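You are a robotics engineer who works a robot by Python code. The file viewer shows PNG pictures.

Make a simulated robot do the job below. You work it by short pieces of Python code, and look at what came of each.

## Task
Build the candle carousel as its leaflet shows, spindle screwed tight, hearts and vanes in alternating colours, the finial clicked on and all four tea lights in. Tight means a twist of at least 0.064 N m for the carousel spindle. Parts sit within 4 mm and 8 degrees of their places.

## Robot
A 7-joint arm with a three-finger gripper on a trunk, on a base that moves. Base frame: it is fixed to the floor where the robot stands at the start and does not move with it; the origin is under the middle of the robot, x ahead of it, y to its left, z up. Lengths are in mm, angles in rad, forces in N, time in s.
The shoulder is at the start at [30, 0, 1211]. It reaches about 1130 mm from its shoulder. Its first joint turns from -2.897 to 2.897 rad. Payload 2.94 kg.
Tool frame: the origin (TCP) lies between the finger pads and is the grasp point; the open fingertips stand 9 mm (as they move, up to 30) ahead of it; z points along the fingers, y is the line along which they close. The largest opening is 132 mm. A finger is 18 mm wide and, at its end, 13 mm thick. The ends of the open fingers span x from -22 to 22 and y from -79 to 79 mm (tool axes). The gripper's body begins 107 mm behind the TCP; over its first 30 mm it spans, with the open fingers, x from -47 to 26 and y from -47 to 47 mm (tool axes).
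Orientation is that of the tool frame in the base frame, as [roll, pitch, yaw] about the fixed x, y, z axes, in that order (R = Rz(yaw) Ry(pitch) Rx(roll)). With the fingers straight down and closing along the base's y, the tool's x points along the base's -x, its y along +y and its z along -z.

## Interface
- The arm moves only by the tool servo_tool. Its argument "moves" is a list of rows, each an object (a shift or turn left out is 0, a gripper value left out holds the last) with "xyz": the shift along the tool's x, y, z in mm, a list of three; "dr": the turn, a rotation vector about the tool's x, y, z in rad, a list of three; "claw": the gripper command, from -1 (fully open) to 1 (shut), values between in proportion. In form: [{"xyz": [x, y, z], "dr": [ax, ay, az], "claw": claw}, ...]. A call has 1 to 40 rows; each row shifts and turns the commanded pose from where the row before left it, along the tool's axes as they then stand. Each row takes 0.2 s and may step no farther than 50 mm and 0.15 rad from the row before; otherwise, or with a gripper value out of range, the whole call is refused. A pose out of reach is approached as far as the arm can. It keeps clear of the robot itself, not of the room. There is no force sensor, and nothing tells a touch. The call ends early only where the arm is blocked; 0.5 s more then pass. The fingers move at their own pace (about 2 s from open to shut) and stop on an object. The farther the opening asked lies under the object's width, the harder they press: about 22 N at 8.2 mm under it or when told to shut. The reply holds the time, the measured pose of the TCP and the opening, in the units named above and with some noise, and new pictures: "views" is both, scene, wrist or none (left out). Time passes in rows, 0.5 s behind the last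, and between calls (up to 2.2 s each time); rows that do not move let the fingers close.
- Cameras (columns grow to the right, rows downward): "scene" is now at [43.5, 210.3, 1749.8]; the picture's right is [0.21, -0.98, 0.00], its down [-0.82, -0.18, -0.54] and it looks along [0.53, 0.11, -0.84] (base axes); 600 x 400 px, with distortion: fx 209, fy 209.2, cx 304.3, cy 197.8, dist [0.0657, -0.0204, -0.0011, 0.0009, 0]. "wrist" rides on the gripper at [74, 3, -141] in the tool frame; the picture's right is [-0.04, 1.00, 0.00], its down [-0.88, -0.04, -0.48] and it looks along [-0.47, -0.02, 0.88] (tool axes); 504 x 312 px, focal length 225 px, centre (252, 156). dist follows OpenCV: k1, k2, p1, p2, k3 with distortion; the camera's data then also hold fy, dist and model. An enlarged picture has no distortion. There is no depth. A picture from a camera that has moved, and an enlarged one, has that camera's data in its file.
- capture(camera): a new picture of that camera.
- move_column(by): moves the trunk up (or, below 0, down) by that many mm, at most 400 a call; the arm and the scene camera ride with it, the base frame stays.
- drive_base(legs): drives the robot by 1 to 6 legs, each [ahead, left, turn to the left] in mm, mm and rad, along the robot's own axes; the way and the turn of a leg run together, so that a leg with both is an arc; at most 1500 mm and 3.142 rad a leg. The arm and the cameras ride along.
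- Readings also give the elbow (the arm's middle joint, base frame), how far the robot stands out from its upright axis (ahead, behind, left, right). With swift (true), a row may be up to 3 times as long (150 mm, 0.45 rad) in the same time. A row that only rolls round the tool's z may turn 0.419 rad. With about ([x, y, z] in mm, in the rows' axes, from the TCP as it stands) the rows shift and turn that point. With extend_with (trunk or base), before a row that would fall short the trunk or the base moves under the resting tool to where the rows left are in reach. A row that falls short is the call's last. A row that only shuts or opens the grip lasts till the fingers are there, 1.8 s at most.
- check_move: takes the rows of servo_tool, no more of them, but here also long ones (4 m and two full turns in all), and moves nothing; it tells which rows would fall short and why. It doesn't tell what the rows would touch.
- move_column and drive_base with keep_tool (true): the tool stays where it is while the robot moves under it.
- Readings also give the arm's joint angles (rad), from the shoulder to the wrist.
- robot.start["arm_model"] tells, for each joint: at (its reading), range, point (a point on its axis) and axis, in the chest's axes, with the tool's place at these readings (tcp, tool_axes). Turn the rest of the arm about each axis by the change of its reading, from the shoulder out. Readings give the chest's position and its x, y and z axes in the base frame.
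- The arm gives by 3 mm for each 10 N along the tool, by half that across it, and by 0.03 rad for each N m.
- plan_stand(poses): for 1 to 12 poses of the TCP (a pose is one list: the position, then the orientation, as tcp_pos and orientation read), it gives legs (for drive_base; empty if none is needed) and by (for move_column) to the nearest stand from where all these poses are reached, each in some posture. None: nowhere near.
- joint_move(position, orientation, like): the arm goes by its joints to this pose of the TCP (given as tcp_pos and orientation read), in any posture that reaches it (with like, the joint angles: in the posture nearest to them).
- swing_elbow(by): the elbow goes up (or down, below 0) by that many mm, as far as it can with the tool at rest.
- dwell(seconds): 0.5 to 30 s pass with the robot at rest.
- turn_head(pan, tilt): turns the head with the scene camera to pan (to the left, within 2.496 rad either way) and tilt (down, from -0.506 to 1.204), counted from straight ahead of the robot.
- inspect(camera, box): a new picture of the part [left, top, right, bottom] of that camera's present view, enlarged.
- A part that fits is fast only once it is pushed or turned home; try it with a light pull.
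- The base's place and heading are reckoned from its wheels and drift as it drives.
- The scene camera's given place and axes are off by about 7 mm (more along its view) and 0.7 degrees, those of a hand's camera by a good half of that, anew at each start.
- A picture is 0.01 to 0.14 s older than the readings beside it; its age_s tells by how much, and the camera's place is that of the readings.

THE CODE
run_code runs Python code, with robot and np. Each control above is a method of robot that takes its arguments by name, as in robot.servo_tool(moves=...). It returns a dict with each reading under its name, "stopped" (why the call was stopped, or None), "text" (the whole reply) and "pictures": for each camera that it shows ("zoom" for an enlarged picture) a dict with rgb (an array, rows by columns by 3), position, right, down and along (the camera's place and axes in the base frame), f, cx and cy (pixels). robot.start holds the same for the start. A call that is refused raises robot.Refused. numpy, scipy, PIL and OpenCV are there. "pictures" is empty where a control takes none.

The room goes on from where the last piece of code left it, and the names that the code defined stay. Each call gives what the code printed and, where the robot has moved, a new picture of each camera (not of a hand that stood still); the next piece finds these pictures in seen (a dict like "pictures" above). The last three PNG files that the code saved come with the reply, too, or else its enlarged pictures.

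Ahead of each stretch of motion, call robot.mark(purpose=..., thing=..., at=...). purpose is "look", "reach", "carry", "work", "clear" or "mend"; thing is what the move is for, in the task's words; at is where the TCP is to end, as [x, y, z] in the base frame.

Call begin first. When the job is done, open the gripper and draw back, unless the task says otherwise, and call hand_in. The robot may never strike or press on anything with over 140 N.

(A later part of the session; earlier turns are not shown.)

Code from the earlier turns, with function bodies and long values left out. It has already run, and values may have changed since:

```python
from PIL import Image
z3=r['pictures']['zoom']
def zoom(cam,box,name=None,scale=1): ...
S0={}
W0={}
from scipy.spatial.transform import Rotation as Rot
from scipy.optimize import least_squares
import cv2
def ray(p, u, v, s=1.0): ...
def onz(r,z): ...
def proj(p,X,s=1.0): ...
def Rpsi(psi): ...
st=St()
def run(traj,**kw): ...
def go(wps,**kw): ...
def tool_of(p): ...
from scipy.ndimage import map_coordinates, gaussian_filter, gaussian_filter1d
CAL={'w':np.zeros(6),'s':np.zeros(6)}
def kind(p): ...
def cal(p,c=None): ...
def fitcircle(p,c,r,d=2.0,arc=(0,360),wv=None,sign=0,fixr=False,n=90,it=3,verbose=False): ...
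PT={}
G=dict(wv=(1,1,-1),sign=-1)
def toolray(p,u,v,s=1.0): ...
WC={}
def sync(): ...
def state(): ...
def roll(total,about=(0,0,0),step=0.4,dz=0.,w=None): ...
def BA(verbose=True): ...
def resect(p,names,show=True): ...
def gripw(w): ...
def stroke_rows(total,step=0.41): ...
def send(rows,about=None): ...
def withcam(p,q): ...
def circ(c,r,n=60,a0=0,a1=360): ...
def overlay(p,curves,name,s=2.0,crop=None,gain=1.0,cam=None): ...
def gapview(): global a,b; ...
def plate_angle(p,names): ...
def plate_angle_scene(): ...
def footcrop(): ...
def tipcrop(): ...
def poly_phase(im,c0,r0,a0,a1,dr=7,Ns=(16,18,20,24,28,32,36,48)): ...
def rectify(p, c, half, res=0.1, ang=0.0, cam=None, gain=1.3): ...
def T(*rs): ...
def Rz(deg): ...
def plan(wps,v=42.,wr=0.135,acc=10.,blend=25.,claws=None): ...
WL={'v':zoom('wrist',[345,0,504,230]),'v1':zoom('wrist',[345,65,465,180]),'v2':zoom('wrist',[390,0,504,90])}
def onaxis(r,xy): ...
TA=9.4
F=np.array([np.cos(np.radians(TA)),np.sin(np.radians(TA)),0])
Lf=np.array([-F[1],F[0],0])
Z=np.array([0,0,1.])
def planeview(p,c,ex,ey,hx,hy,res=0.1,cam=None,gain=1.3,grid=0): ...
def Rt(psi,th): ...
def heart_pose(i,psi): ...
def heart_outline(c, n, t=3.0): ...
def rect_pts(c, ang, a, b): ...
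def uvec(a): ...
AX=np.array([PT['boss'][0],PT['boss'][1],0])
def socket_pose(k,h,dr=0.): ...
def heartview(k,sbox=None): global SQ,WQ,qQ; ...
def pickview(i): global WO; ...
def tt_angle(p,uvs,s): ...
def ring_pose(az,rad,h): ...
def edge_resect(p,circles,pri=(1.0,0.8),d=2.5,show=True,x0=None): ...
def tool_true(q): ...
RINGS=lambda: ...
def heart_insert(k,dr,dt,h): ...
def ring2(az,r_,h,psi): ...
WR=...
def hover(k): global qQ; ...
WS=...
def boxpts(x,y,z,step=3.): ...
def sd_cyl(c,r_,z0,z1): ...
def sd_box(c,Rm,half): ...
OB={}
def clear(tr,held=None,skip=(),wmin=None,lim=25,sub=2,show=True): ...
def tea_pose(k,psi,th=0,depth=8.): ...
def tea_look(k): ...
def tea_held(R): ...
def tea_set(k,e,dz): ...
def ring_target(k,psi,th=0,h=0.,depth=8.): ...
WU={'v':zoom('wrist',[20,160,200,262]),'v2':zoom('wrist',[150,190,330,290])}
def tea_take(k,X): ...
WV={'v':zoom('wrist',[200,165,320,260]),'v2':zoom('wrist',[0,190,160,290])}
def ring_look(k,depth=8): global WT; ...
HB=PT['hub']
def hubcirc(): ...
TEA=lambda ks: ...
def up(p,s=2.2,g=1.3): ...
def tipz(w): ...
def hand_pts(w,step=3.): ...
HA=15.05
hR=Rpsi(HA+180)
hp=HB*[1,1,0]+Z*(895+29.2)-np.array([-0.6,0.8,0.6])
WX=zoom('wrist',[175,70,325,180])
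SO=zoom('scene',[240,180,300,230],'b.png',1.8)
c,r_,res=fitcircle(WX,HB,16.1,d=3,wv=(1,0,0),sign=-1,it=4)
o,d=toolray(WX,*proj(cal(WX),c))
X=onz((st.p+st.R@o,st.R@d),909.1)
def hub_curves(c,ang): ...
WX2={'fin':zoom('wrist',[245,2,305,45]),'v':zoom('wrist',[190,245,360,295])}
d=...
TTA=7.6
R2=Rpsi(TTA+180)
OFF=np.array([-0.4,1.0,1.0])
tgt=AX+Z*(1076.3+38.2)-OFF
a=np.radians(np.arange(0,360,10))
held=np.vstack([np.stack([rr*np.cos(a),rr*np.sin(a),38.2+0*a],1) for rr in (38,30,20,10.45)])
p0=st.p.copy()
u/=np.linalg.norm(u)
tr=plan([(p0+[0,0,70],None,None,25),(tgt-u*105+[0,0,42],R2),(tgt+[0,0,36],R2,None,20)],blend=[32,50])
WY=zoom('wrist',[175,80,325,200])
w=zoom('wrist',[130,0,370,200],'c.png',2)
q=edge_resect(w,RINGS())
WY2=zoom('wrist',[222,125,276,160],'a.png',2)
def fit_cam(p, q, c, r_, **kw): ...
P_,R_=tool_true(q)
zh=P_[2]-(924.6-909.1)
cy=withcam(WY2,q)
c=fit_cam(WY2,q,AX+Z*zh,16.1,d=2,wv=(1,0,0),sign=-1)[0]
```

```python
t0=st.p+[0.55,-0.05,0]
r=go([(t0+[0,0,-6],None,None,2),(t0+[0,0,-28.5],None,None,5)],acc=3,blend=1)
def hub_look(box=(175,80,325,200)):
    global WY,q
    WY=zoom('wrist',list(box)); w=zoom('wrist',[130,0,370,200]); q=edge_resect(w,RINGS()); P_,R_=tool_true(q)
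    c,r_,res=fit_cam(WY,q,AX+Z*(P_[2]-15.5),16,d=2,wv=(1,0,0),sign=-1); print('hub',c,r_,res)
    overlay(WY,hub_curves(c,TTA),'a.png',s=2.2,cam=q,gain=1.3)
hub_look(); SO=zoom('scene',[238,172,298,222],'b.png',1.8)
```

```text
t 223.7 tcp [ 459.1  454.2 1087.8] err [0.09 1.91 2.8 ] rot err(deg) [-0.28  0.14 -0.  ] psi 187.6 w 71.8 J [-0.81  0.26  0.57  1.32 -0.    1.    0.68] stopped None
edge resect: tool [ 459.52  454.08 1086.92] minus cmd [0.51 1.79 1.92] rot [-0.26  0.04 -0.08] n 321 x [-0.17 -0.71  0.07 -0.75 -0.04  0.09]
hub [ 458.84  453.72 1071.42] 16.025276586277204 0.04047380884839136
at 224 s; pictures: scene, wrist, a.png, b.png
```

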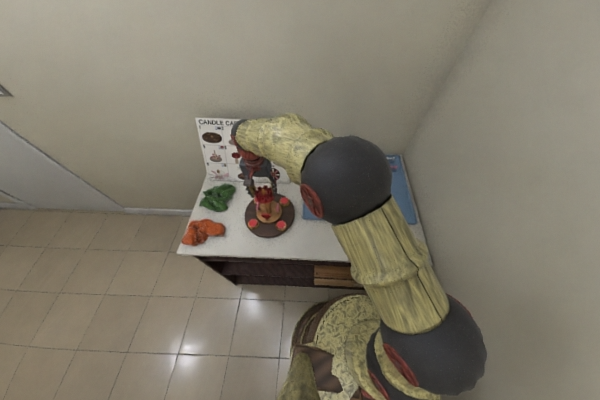

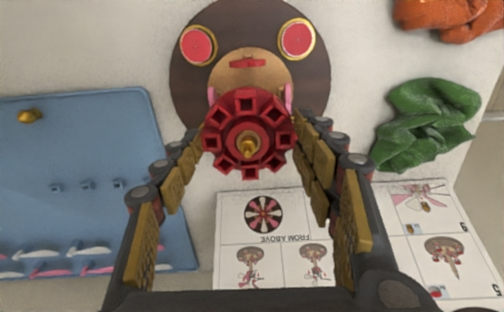

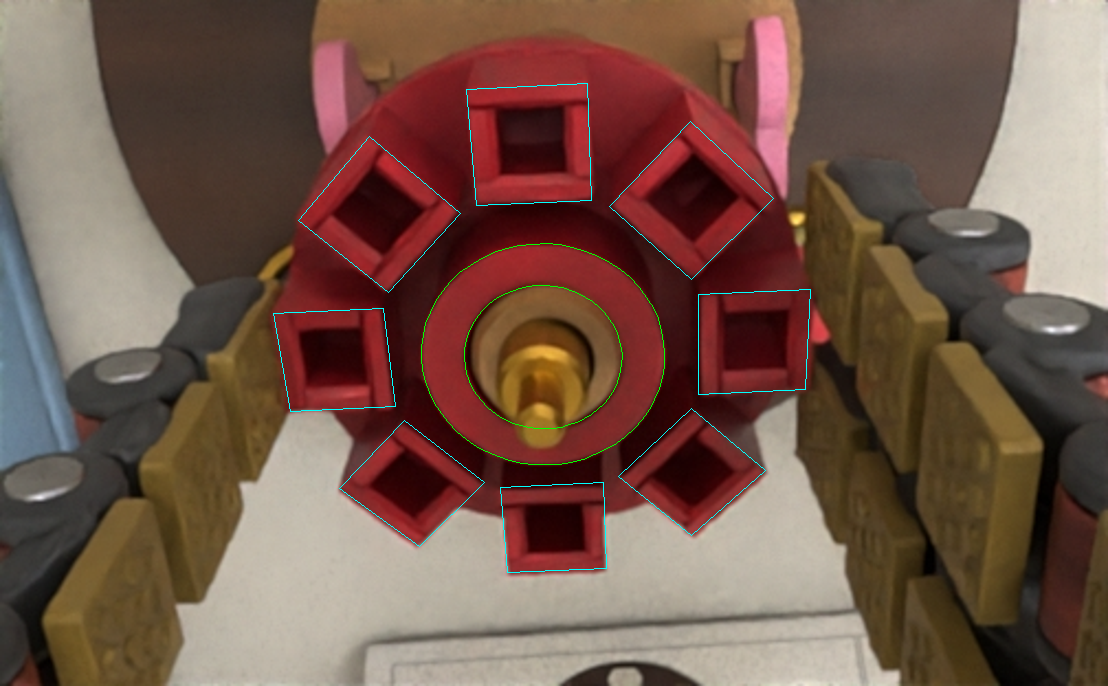

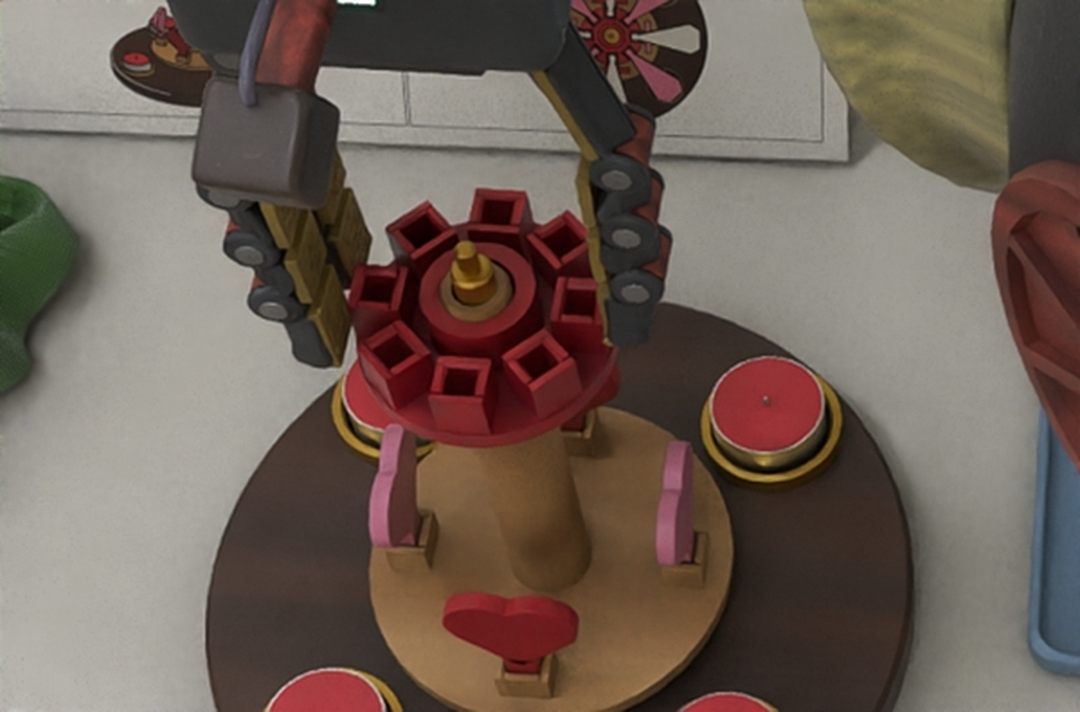

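```python
robot.mark(purpose='work',thing='hub',at=(st.p+[0,0,-3]).tolist())
seat=st.p+[0,0,1.3]; S1=SO
def neck(): return cv2.resize(zoom('wrist',[222,125,276,160])['rgb'],None,fx=1.1,fy=1.1)
N=[neck()]
r=go([(seat+[0,0,-5],None,None,2)],acc=2); hub_look(); N.append(neck())
r=go([(seat+[0,0,3],None,None,3)],acc=3); hub_look(); N.append(neck())
SO=zoom('scene',[238,172,298,222])
Image.fromarray(np.hstack(N)).save('a.png')
Image.fromarray(np.hstack([x['rgb'][80:396,150:450] for x in (S1,SO)])).resize((1200,632),Image.LANCZOS).save('b.png')
```

```text
t 224.8 tcp [ 459.3  454.3 1087.8] err [0.29 2.01 6.5 ] rot err(deg) [-0.27  0.02 -0.  ] psi 187.6 w 71.8 J [-0.81  0.25  0.59  1.3  -0.    1.    0.68] stopped None
edge resect: tool [ 459.65  454.15 1086.7 ] minus cmd [0.63 1.86 5.4 ] rot [-0.28  0.01 -0.07] n 321 x [-0.06 -0.63  0.02 -0.82 -0.17  0.2 ]
hub [ 459.    453.77 1071.2 ] 16.024672864696974 0.05184709578392521
t 225.9 tcp [ 458.8  454.1 1090.9] err [-0.21  1.81  1.6 ] rot err(deg) [-0.28  0.14 -0.  ] psi 187.6 w 71.8 J [-0.81  0.24  0.59  1.3  -0.    1.01  0.68] stopped None
edge resect: tool [ 459.63  453.84 1089.39] minus cmd [0.61 1.56 0.09] rot [-0.13  0.05 -0.05] n 322 x [-0.29  0.03 -0.38  0.02  0.94 -0.48]
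hub [ 458.96  453.53 1073.89] 16.02269069092382 0.04944460561063835
at 226 s; pictures: scene, wrist, a.png, b.png
```

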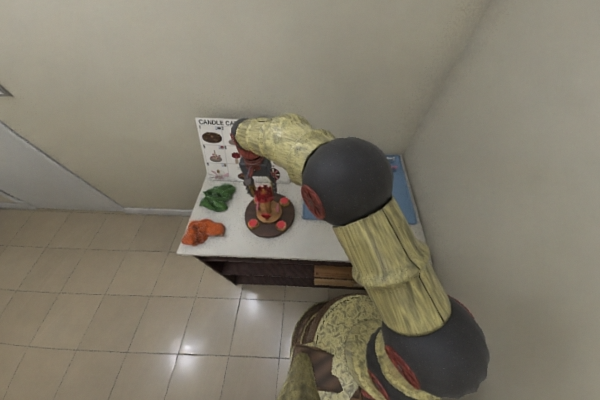

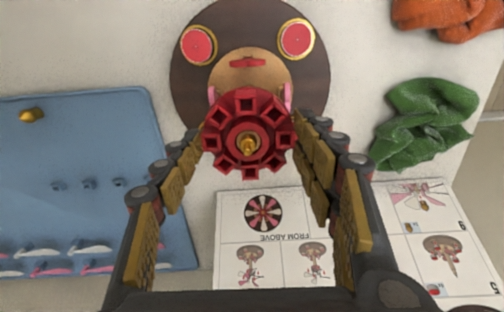

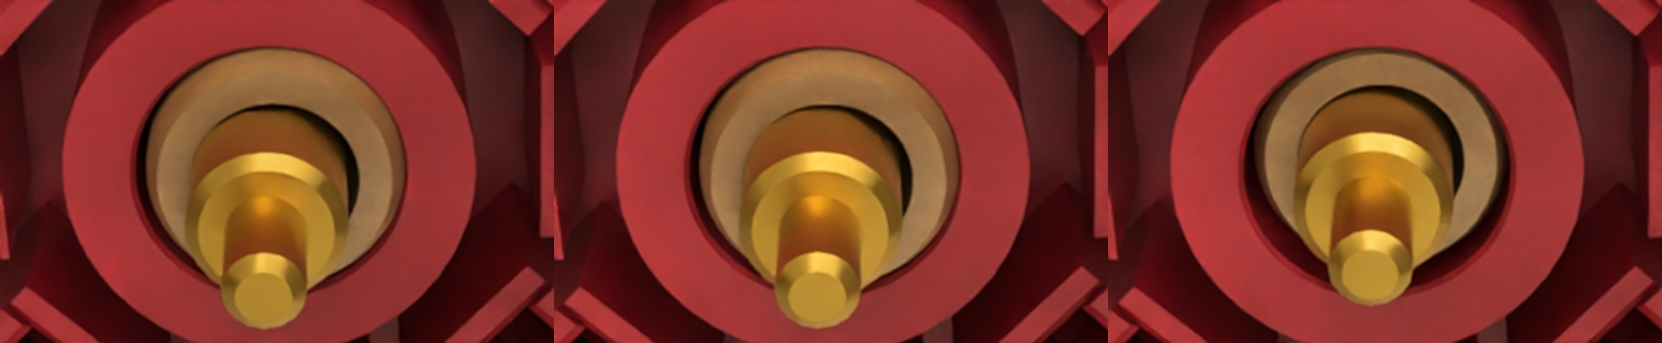

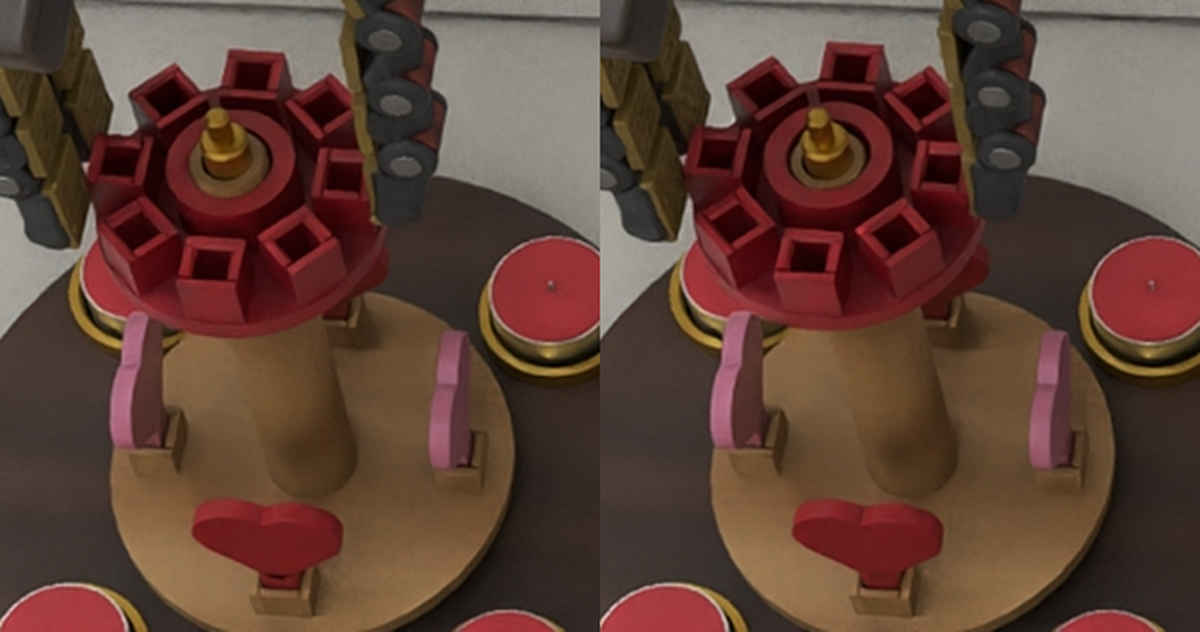

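```python
robot.mark(purpose='carry',thing='hub',at=(seat+[0,0,-0.7]).tolist())
tr=plan([(seat+[-0.5,-0.3,-0.7],None,None,3)],acc=3); tr.append((tr[-1][0],tr[-1][1],90.)); r=run(tr)
hub_look()
a=zoom('scene',[160,225,460,400],'b.png',2)
Image.fromarray(cv2.resize(np.clip(a['rgb']*2.0,0,255).astype(np.uint8),None,fx=2,fy=2,interpolation=cv2.INTER_CUBIC)).save('b.png')
X=onz(ray(cal(W0['all']),657,171,2),0); print('cabinet foot corner',X,X@F,X@Lf)
X=onz(ray(cal(z3),30,361),882); print('table corner',X,X@F,X@Lf)
```

```text
t 227.3 tcp [ 458.7  453.5 1086.3] err [0.19 1.51 0.7 ] rot err(deg) [-0.29  0.19 -0.  ] psi 187.6 w 89.6 J [-0.81  0.24  0.59  1.3  -0.    1.    0.68] stopped None
edge resect: tool [ 458.84  453.88 1086.58] minus cmd [0.33 1.89 0.98] rot [-0.23  0.08 -0.05] n 313 x [ 0.14 -0.02 -0.31 -0.09 -0.52 -0.53]
hub [ 458.05  453.48 1071.08] 16.07139855461914 0.03530046612119975
cabinet foot corner [246.53 784.84   0.  ] 371.4016305545704 734.0343925934998
table corner [203.92 776.98 882.  ] 328.08199391687265 733.2426860778588
at 227 s; pictures: scene, wrist, a.png, b.png
```

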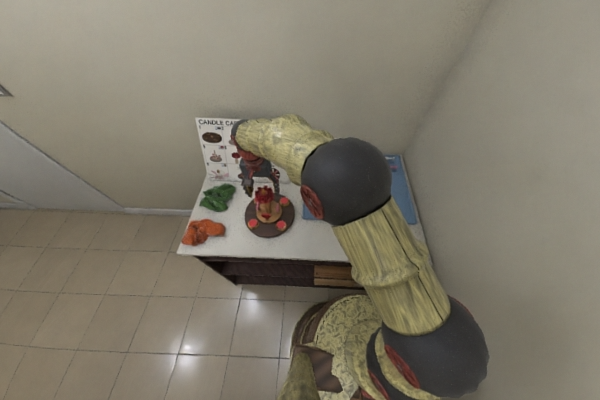

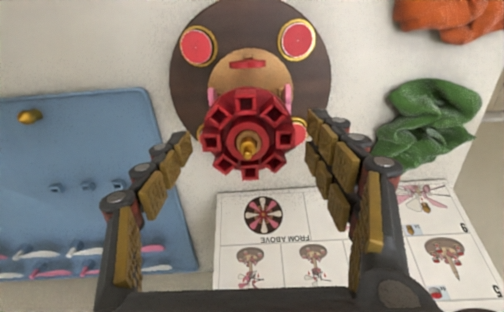

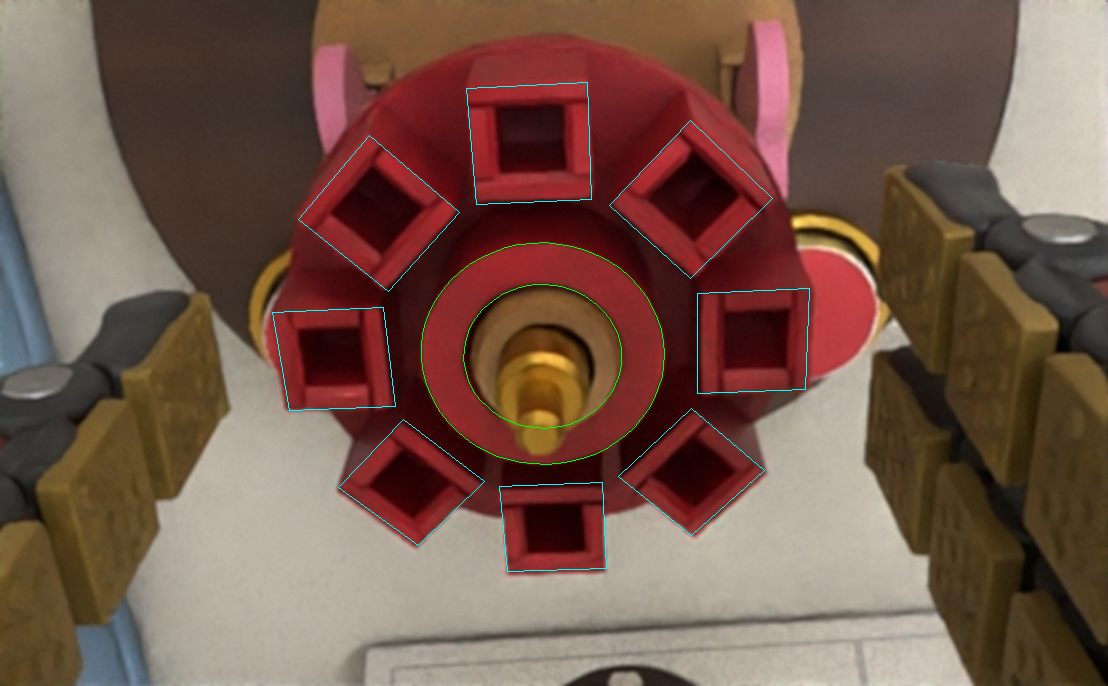

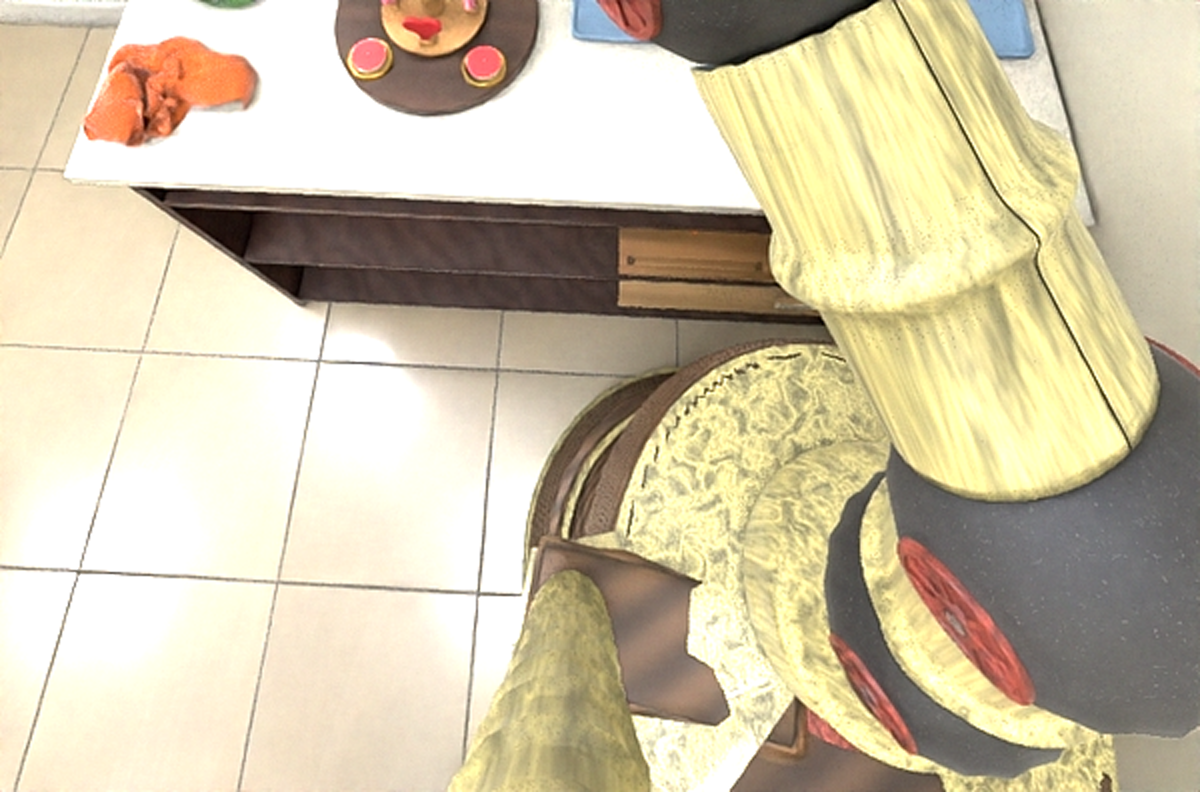

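```python
for uv in [(300,303),(820,324)]:
    X=onz(ray(cal(a),*uv,2),0); print('cabinet',X@F,X@Lf)
VP=dict(s=8.,H=33.,hb=26.,phi=23.,t=2.,w0=3.3,u1=65.,w1=19.5,u2=77.,w2=13.)
def vane_local(P=None):
    P=P or VP; s=P['s']/2; ph=np.radians(P['phi'])
    stem=np.array([[a,b,z] for z in (0,P['H']) for a,b in [(-s,-s),(s,-s),(s,s),(-s,s)]])
    # u along the blade, v = z x u (the high edge is at +v)
    e=np.array([0,np.cos(ph),np.sin(ph)]); n=np.array([0,-np.sin(ph),np.cos(ph)]); U=np.array([1.,0,0]); c=np.array([0,0,P['hb']])
    ol=[(s,-P['w0']),(P['u1'],-P['w1']),(P['u2'],-P['w2']),(P['u2'],P['w2']),(P['u1'],P['w1']),(s,P['w0'])]
    blade=np.array([c+U*u+e*w+n*k*P['t']/2 for k in (-1,1) for u,w in ol])
    return stem,blade
def vane_R(yaw,lean=0.,roll=0.): return Rz(yaw)@Rot.from_euler('y',lean,degrees=True).as_matrix()@Rot.from_euler('x',roll,degrees=True).as_matrix()
def vane_curves(o,R,P=None):
    s,b=vane_local(P); s=s@R.T+o; b=b@R.T+o
    return [(s[[4,5,6,7,4]],'lime'),(s[[0,1,2,3,0]],'yellow')]+[(s[[i,i+4]],'lime') for i in range(4)]+[(b[[6,7,8,9,10,11,6]],'cyan'),(b[[0,1,2,3,4,5,0]],'blue')]
from scipy.ndimage import distance_transform_edt as edt
def vane_mask(p,colour):
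    im=gaussian_filter(np.asarray(p['rgb']).astype(float),(0.6,0.6,0)); f=(im[...,0]-im[...,2])/(im.sum(2)+20)
    f=cv2.resize(f,None,fx=3,fy=3,interpolation=cv2.INTER_CUBIC)
    bg=np.median(f); hi=0.095 if colour=='pink' else 0.02
    m=f>(bg+hi)/2; return (edt(~m)-edt(m)+np.where(m,0.5,-0.5))/3, m
def sil_pts(q,o,R,P,zhold,n=14):
    s,b=vane_local(P); s=s.copy(); s[:4,2]=zhold; out=[]; polys=[proj(q,s@R.T+o),proj(q,b@R.T+o)]
    hulls=[p_[cv2.convexHull(p_.astype(np.float32),returnPoints=False)[:,0]] for p_ in polys]
    ids=[cv2.convexHull(p_.astype(np.float32),returnPoints=False)[:,0] for p_ in polys]
    for k in (0,1):
        for i,j in zip(ids[k],np.roll(ids[k],-1)):
            if k==0 and i<4 and j<4: continue
            Ln=np.linalg.norm(polys[k][i]-polys[k][j]); m=int(np.clip(Ln/4,1,n))
            for t in (np.arange(m)+0.5)/m:
                x=polys[k][i]*(1-t)+polys[k][j]*t
                if cv2.pointPolygonTest(hulls[1-k].astype(np.float32),tuple(map(float,x)),True)>-2.5: continue
                if k==0 and min(i,j)<4 and ((i<4 and t<0.25) or (j<4 and t>0.75)): continue
                out.append((k,i,j,t))
    return out
def sil_xy(q,o,R,P,zhold,ids):
    s,b=vane_local(P); s=s.copy(); s[:4,2]=zhold; polys=[proj(q,s@R.T+o),proj(q,b@R.T+o)]
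    return np.array([polys[k][i]*(1-t)+polys[k][j]*t for k,i,j,t in ids])
VF={'F':821.6,'B':883.5}; VL=[91.0,-23.8,-138.4,-253.0]
COL={'vF0':'pink','vF1':'white','vF2':'white','vF3':'pink','vB0':'white','vB1':'pink','vB2':'pink','vB3':'white'}
def vtop(k): return F*VF[k[1]]+Lf*VL[int(k[2])]+Z*919.0
views=[(WV['v'],['vF0','vB0']),(WL['v1'],['vF2','vB2']),(WR['v1'],['vF1']),(WC['v'],['vF3','vB3','vF2','vB2']),(S0['v1'],['vF0','vB0','vF1','vB1']),(S0['v2'],['vF2','vB2','vF3','vB3']),(WS['v0'],['vF0']),(WU['v'],['vF2']),(WX2['v'],['vF1']),(WV['v2'],['vF2']),(WR['v2'],['vF1'])]
data=[(vi,k,vane_mask(p,COL[k])[0]) for vi,(p,ks) in enumerate(views) for k in ks]
keys=list(VP); vk=list(COL)
x=np.r_[[VP[k] for k in keys],4.,0.,99.6,np.zeros(2*8),np.zeros(3*len(views))]; nk=len(keys)
def unpack(x):
    P=dict(zip(keys,x[:nk])); R=vane_R(x[nk+2],x[nk],x[nk+1]); O={}
    for i,k in enumerate(vk):
        top=vtop(k)+F*x[nk+3+2*i]+Lf*x[nk+4+2*i]; o=top-R[:,2]*P['H']; o[2]=886+4*np.sin(np.radians(abs(x[nk]))); O[k]=o
    Q=[]
    for vi,(p,ks) in enumerate(views): q=cal(p); q['position']=q['position']+x[nk+19+3*vi:nk+22+3*vi]; Q.append(q)
    return P,R,O,Q
for it in range(4):
    P,R,O,Q=unpack(x); IDS=[sil_pts(Q[vi],O[k],R,P,19) for vi,k,sd in data]
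    def f(x):
        P,R,O,Q=unpack(x); out=[]
        for (vi,k,sd),ids in zip(data,IDS):
            uv=sil_xy(Q[vi],O[k],R,P,19,ids); e=map_coordinates(sd,[uv[:,1]*3+1,uv[:,0]*3+1],order=1,mode='constant',cval=0)/(0.8 if it>1 else 2.5); out.append(np.sign(e)*np.sqrt(np.log1p(e*e)))
        return np.r_[np.concatenate(out),x[nk+3:nk+19]/0.5,x[nk+19:]/0.7,(x[keys.index('t')]-2)/0.5]
    s=least_squares(f,x,diff_step=None,x_scale=1.); x=s.x
P,R,O,Q=unpack(x); print({k:round(v,2) for k,v in P.items()},'lean,roll,yaw',x[nk:nk+3],s.cost,len(s.fun)); print(x[nk+3:nk+19].reshape(-1,2).T); print(x[nk+19:].reshape(-1,3))
for vi,nm in [(0,'a.png'),(1,'b.png'),(2,'c.png')]:
    overlay(views[vi][0],sum([vane_curves(O[k],R,P) for k in views[vi][1]],[]),nm,s=2.2,cam=Q[vi],gain=1.3)
```

```text
cabinet 365.0235019483229 737.4502928552603
cabinet 370.9896269508359 -258.23766467501275
{'s': np.float64(7.51), 'H': np.float64(33.43), 'hb': np.float64(28.43), 'phi': np.float64(23.76), 't': np.float64(2.06), 'w0': np.float64(3.28), 'u1': np.float64(65.86), 'w1': np.float64(20.94), 'u2': np.float64(78.01), 'w2': np.float64(12.93)} lean,roll,yaw [ 4.33  1.03 99.34] 244.3300039050736 1398
[[-0.03 -0.11  0.05 -0.08  0.03 -0.09 -0.01 -0.02]
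 [ 0.33  0.29  0.2  -0.15  0.42  0.14  0.21 -0.23]]
[[-0.67 -0.13  0.41]
 [-0.46 -0.22 -0.34]
 [-0.01 -0.39 -0.77]
 [ 0.33  0.68 -0.64]
 [ 0.79  0.43  0.16]
 [ 0.11  0.64  0.94]
 [-0.2  -0.45 -0.1 ]
 [-0.37 -1.07  0.74]
 [ 0.07 -1.78 -0.33]
 [ 0.52 -0.07 -1.31]
 [ 0.8   0.11  0.68]]
at 227 s; pictures: a.png, b.png, c.png
```

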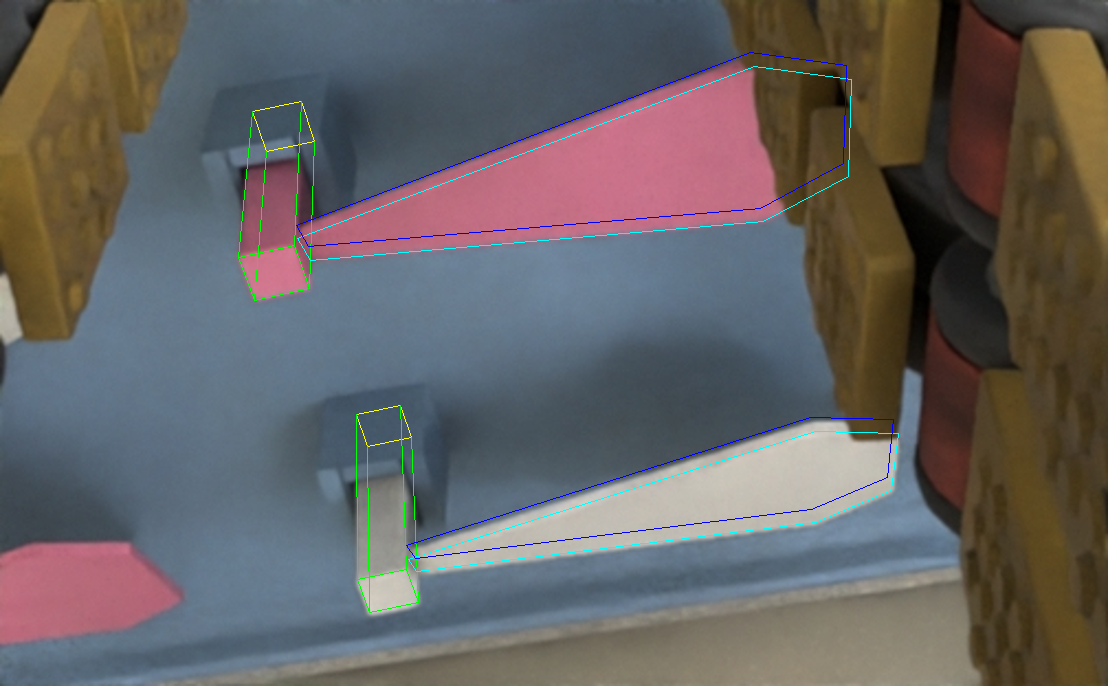

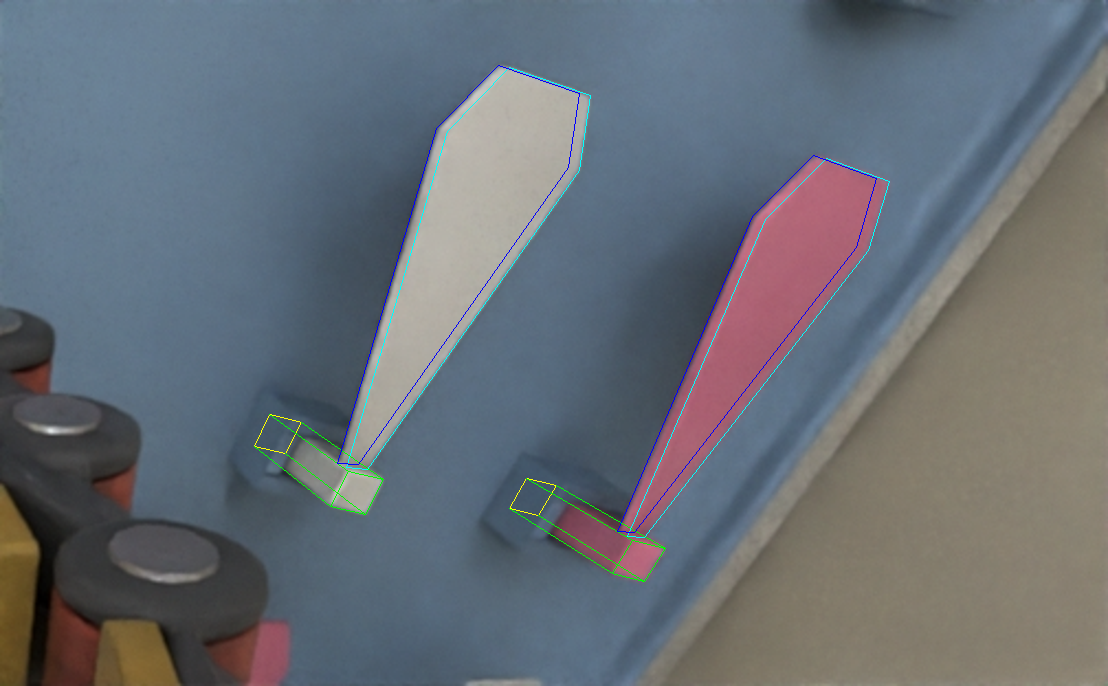

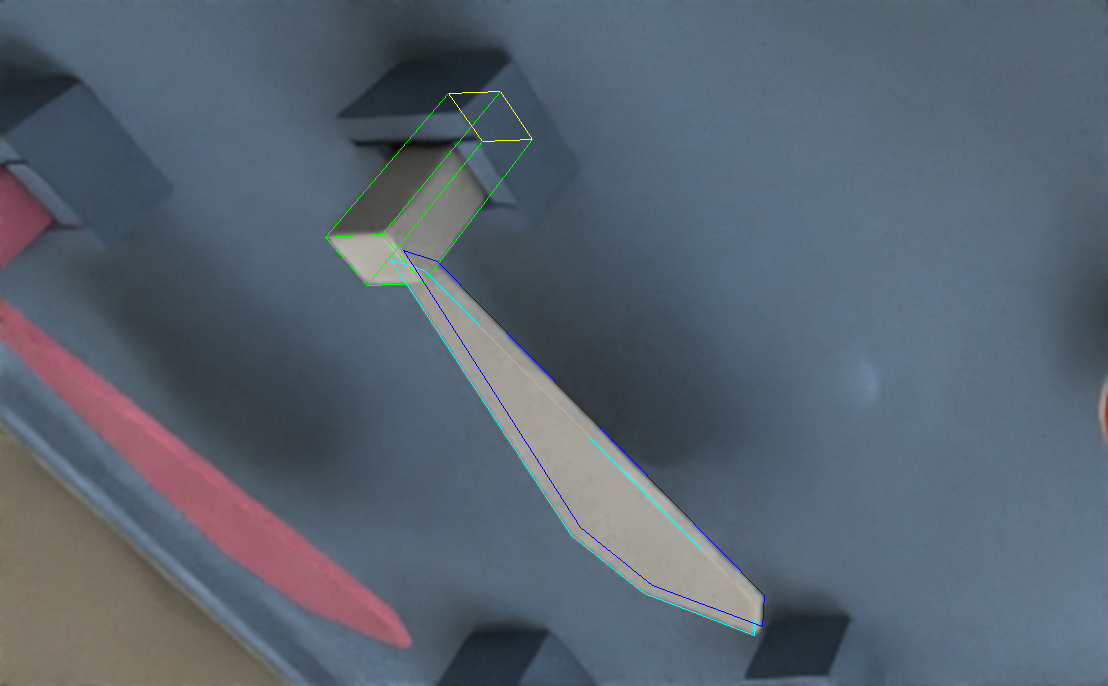

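```python
VP={k:float(v) for k,v in P.items()}; VLEAN,VROLL,VYAW=[float(v) for v in x[nk:nk+3]]; VO={k:O[k].copy() for k in O}
OB['hubp']=sd_cyl(AX,38,1048,1071.3)
for k in COL: OB[k]=sd_box(vtop(k)*[1,1,0]+Lf*37+Z*903,Rz(TA),np.array([20,42,17]))
D=F*62+Lf*140
SB={'plate':zoom('scene',[232,188,308,240])}
tgt=vtop('vF1')*[1,1,0]+Z*1010-D; Rv=Rpsi(189.4)
robot.mark(purpose='clear',thing='hub',at=(st.p+[0,0,55]).tolist())
p0=st.p.copy()
tr=plan([(p0+[0,0,62],None,None,20),(p0+[60,-90,66],None),(tgt,Rv,16)],blend=[22,50])
c=clear(tr); assert min(v[0] for v in c.values())>4
robot.mark(purpose='reach',thing='white vane',at=(vtop('vF1')+Z*23).tolist())
r=run(tr); pre=r
r=robot.drive_base(legs=[[float(D[0]),float(D[1]),0.]]); print(r['text'])
```

```text
rows 23 clearance {'hubp': (5.8, 1)}
t 232.6 tcp [ 775.1  -35.1 1010.1] err [-1.05  2.44  0.1 ] rot err(deg) [-0.1   0.04 -0.37] psi 189.0 w 15.7 J [ 0.05  0.66  0.46  0.96  0.    1.06 -0.21] stopped None
time_s: 234.1
tcp_pos: [811.1, 108.1, 1012.0]
orientation: [3.14, 0.001, -2.977]
gripper_width: 15.7
joint angles: [0.054, 0.656, 0.459, 0.962, 0.0, 1.058, -0.216]
elbow: [423.7, 132.0, 1447.7]
trunk travel left (down, up): [-274.0, 266.0]
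robot x, y, heading: [42.3, 153.9, 0.001]
stands out: [823.0, 286.0, 286.0, 270.0]
chest position: [44.9, 148.5, 1209.1]
chest axes: [[1.0, -0.002, -0.0056], [0.002, 1.0, 0.0013], [0.0056, -0.0013, 1.0]]
head pan, tilt: [0.209, 1.002]
at 234 s; pictures: scene, wrist, 409_zoom.png
```

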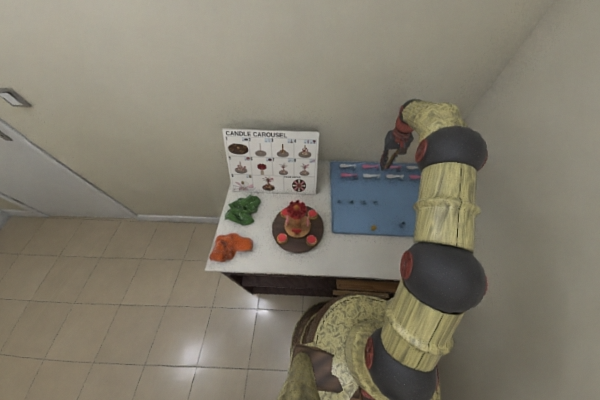

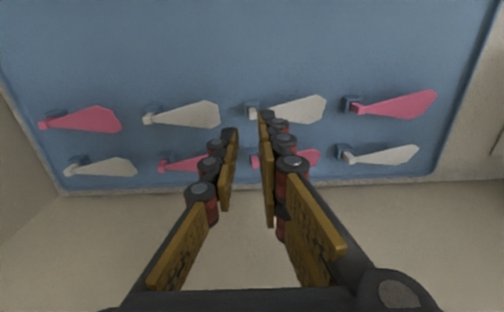

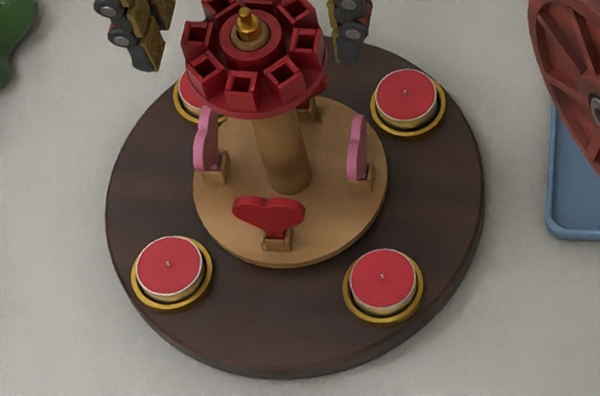

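```python
last_drive=r
ZA=zoom('scene',[262,195,335,258],'a.png',1.8); ZB=zoom('scene',[330,158,395,200],'b.png',1.8)
WA=[zoom('wrist',[25,75,240,195]),zoom('wrist',[230,75,445,195],'c.png',2.2)]
for k in ['rNL','rNR','rFR']: print(k,fitcircle(ZA,PT[k],23.45,d=6,it=5,**G)[0]-PT[k])
Rv0=vane_R(VYAW,VLEAN,VROLL)
def vane_resect(ps,kss,pri=(1.0,3.0),x0=None,show=True,zhold=19):
    """Camera correction (rotation mrad, world shift mm) that lays the tray's vanes on the pictures ps (one camera pose)."""
    dat=[(p,k,vane_mask(p,COL[k])[0]) for p,ks in zip(ps,kss) for k in ks]; x=np.zeros(6) if x0 is None else np.array(x0,float)
    def cam(p,x):
        q=cal(p,CAL[kind(p)]+np.r_[x[:3],0,0,0]); q['position']=q['position']+x[3:]; return q
    for sc in (8,4,2,0.8,0.8):
        IDS=[sil_pts(cam(p,x),VO[k],Rv0,VP,zhold) for p,k,sd in dat]
        def f(x):
            out=[]
            for (p,k,sd),ids in zip(dat,IDS):
                uv=sil_xy(cam(p,x),VO[k],Rv0,VP,zhold,ids); e=map_coordinates(sd,[uv[:,1]*3+1,uv[:,0]*3+1],order=1,mode='constant',cval=0)/sc; out.append(np.sign(e)*np.sqrt(np.log1p(e*e)))
            return np.r_[np.concatenate(out),x[:3]/pri[0],x[3:]/pri[1]]
        s=least_squares(f,x); x=s.x
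    if show: print('vane resect',x,'cost/pt %.2f'%(s.cost/len(s.fun)),len(s.fun))
    return cam(ps[0],x),x
qa,xa=vane_resect(WA,[['vF2','vF3','vB3'],['vF1','vF0','vB0']],pri=(3.0,6.0))
qb,xb=vane_resect([ZB],[['vF0','vB0','vF1','vB1']],pri=(0.01,6.0))
print(tool_true(qa)[0],tool_of(WA[0])[0],np.degrees(Rot.from_matrix(tool_true(qa)[1]@tool_of(WA[0])[1].T).as_rotvec()))
overlay(WA[1],sum([vane_curves(VO[k],Rv0) for k in ['vF1','vF0','vB0']],[]),'c.png',s=2.2,cam=qa)
```

```text
rNL [1.2  1.37 0.  ]
rNR [0.99 1.24 0.  ]
rFR [1.2 1.  0. ]
vane resect [ 0.73 -0.79 -2.26 -1.85 -2.21  0.12] cost/pt 0.13 372
vane resect [-0.    0.   -0.    1.32 -0.5  -1.1 ] cost/pt 0.05 216
[ 811.1   106.6  1011.21] [ 813.03  108.95 1011.14] [-0.11  0.03  0.09]
at 234 s; pictures: a.png, b.png, c.png
```

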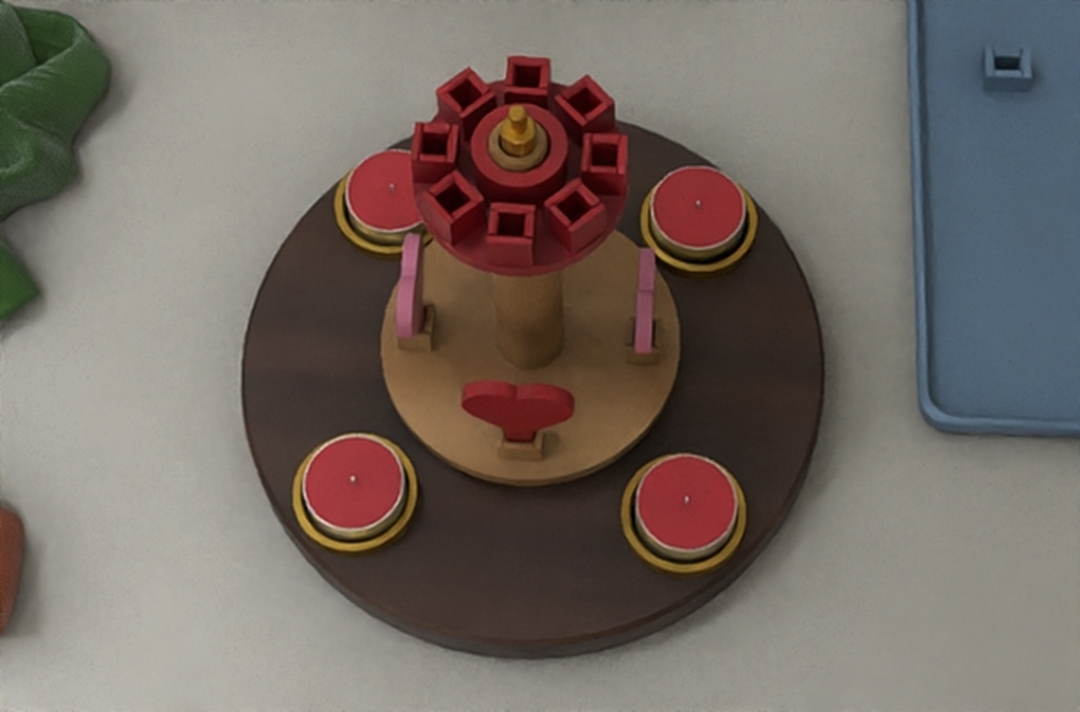

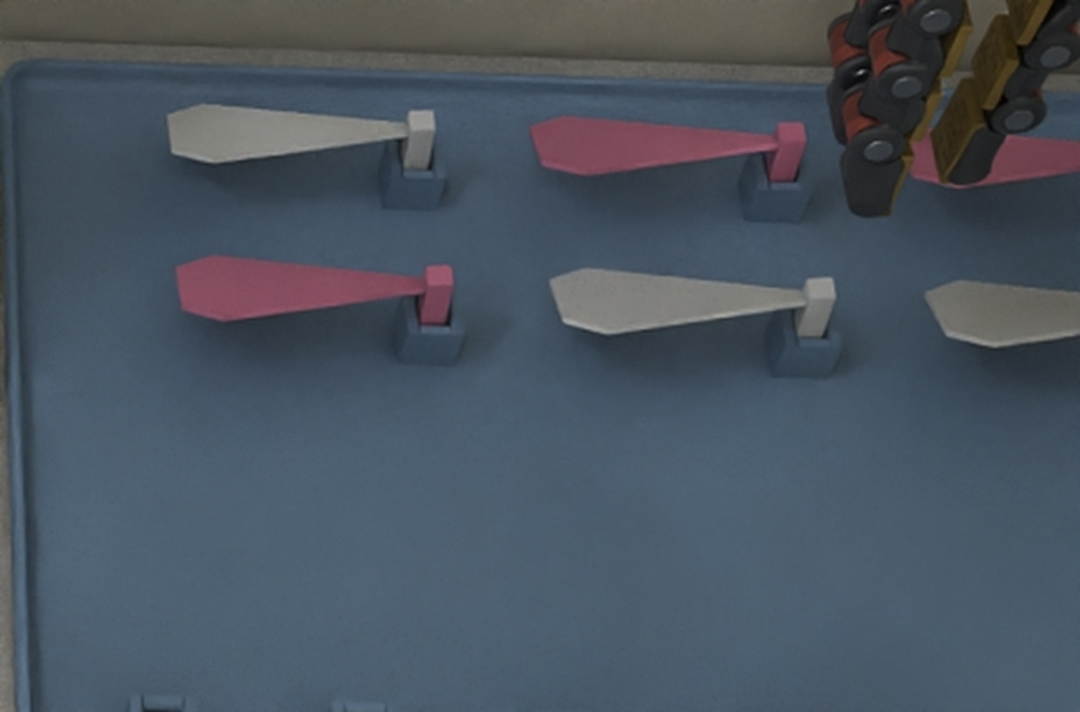

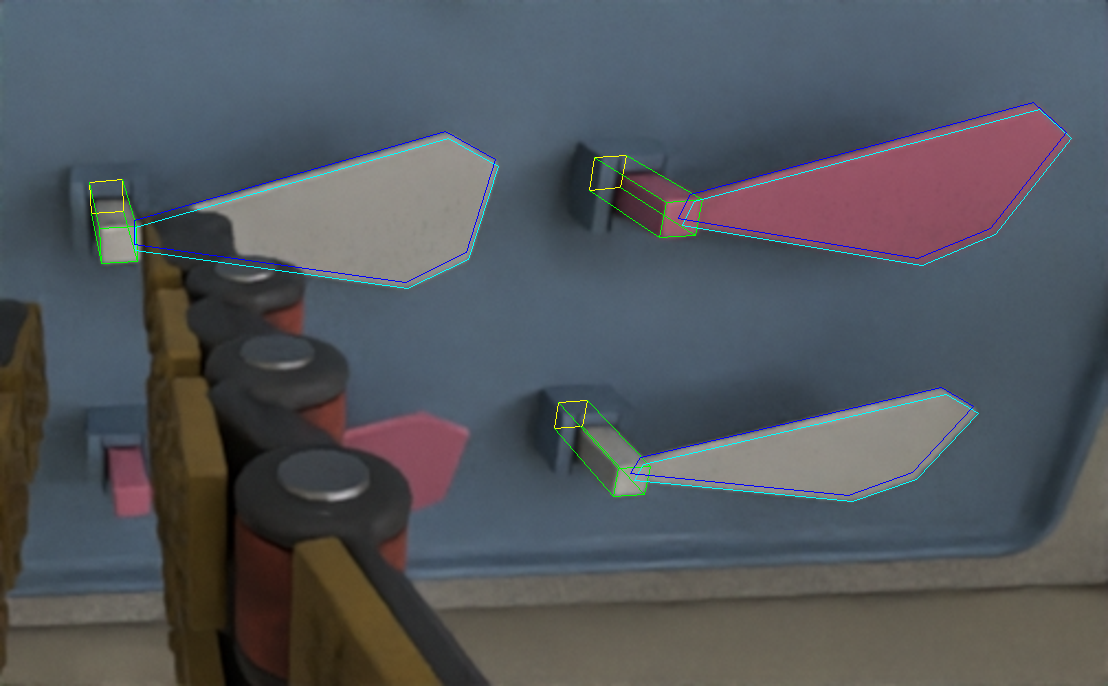

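```python
import inspect as _i
st.p=np.array([811.1,106.6,1011.2])
pw=robot.capture(camera='wrist')['pictures']['wrist']
Image.fromarray(np.asarray(pw['rgb']).astype(np.uint8)).resize((1260,780),Image.BICUBIC).save('w.png')
q,x=vane_resect([pw],[['vF0','vF1','vF2','vB0','vB1','vB2']])
print(tool_true(q)[0], tool_of(pw)[0], np.degrees(Rot.from_matrix(tool_true(q)[1]@st.R.T).as_rotvec()))
uv=proj(q,VO['vF1']+Z*28); print(uv)
z=zoom('wrist',[170,60,350,200],'z.png')
zs=zoom('scene',[262,195,335,258],'s.png')
```

```text
vane resect [-0.44  0.02 -0.85 -2.88 -2.68  2.74] cost/pt 0.65 215
[ 810.21  106.28 1013.92] [ 813.03  108.95 1011.14] [ 0.12 -0.2  -0.16]
[250.63 113.82]
at 234 s; pictures: w.png, z.png, s.png
```

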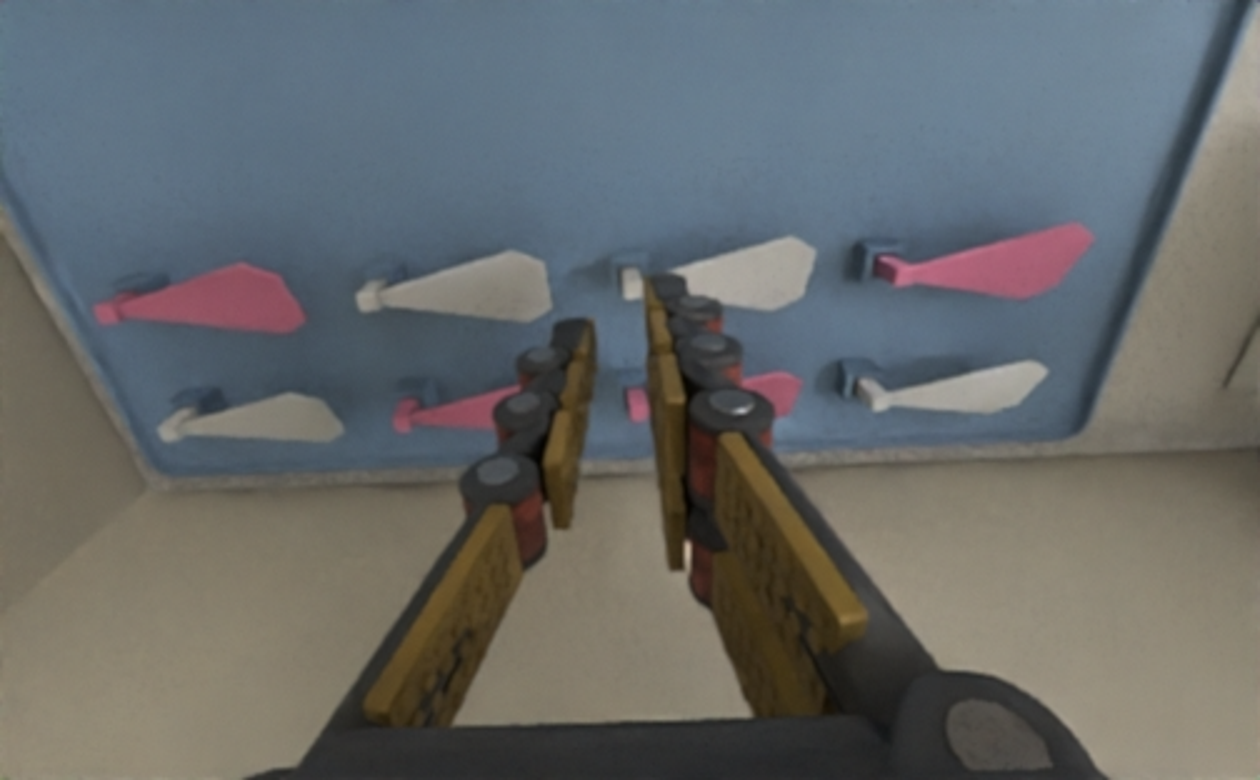

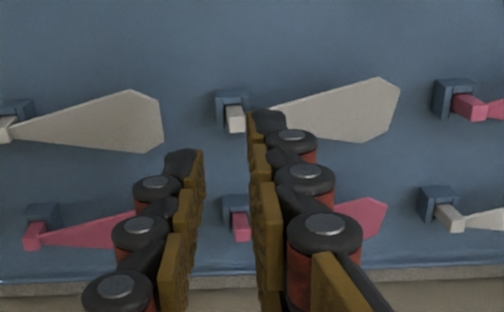

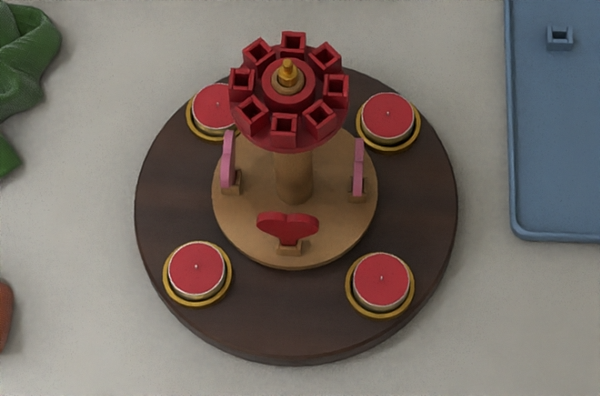

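```python
def zbox(q,X,hw,hh=None):
    u,v=proj(q,np.array(X,float)); hh=hh or hw*312/504
    u=np.clip(u,hw,504-hw); v=np.clip(v,hh,312-hh); return [u-hw,v-hh,u+hw,v+hh]
def same_pose(z,z0,p0):
    return z
zs_=[];ks_=[]
for k in ['vF0','vF2','vF3','vB0','vB2','vB3']:
    c=VO[k]+Z*25+Lf*35
    zs_.append(zoom('wrist',zbox(q,c,60))); ks_.append([k])
for z in zs_: print(tool_of(z)[0] if False else z['position'],z['f'],z['cx'],z['cy'],z['along'])
print(pw['position'],pw['along'])
```

```text
[ 738.8   99.3 1151.8] 946.4 -317.0 364.9 [ 0.47  0.06 -0.88]
[ 738.8   99.3 1151.8] 946.4 557.7 321.2 [ 0.47  0.06 -0.88]
[ 738.8   99.3 1151.8] 946.4 983.1 300.7 [ 0.47  0.06 -0.88]
[ 738.8   99.3 1151.8] 946.4 -266.6 156.2 [ 0.47  0.06 -0.88]
[ 738.8   99.3 1151.8] 946.4 514.9 121.4 [ 0.47  0.06 -0.88]
[ 738.8   99.3 1151.8] 946.4 896.6 104.1 [ 0.47  0.06 -0.88]
[ 738.8   99.3 1151.8] [ 0.47  0.06 -0.88]
at 234 s; pictures: 423_zoom.png, 424_zoom.png, 425_zoom.png
```

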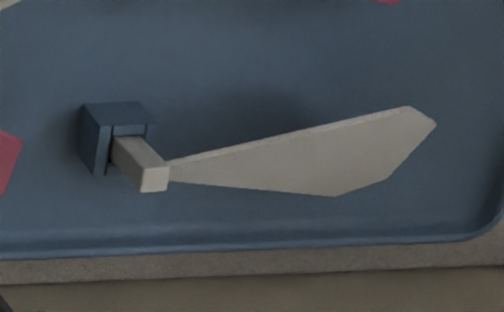

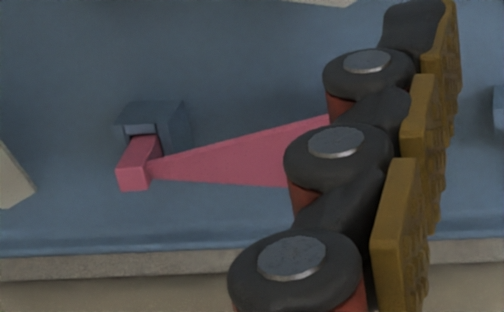

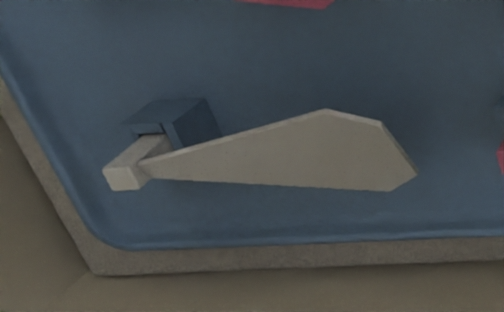

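```python
sel=[0,1,2,3,5]
q,x=vane_resect([zs_[i] for i in sel],[ks_[i] for i in sel])
P_,R_=tool_true(q); print(P_, np.degrees(Rot.from_matrix(R_@st.R.T).as_rotvec()))
q2,x2=vane_resect([zs_[i] for i in sel],[ks_[i] for i in sel],pri=(3.0,3.0))
P_,R_=tool_true(q2); print(P_, np.degrees(Rot.from_matrix(R_@st.R.T).as_rotvec()))
z1=zoom('wrist',zbox(q,VO['vF1']+Z*25,42))
overlay(z1,vane_curves(VO['vF1'],Rv0),'a.png',s=2,cam=q,gain=1.4)
overlay(zs_[3],vane_curves(VO['vB0'],Rv0),'b.png',s=2,cam=q,gain=1.4)
overlay(zs_[2],vane_curves(VO['vF3'],Rv0),'c.png',s=2,cam=q,gain=1.4)
```

```text
vane resect [-0.07 -1.53 -2.19 -2.17 -2.09  0.07] cost/pt 0.09 428
[ 810.9   106.62 1011.23] [ 0.   -0.19 -0.14]
vane resect [-0.03 -1.68 -2.22 -2.16 -2.03  0.08] cost/pt 0.08 428
[ 810.9   106.66 1011.23] [-0.   -0.19 -0.14]
at 234 s; pictures: a.png, b.png, c.png
```

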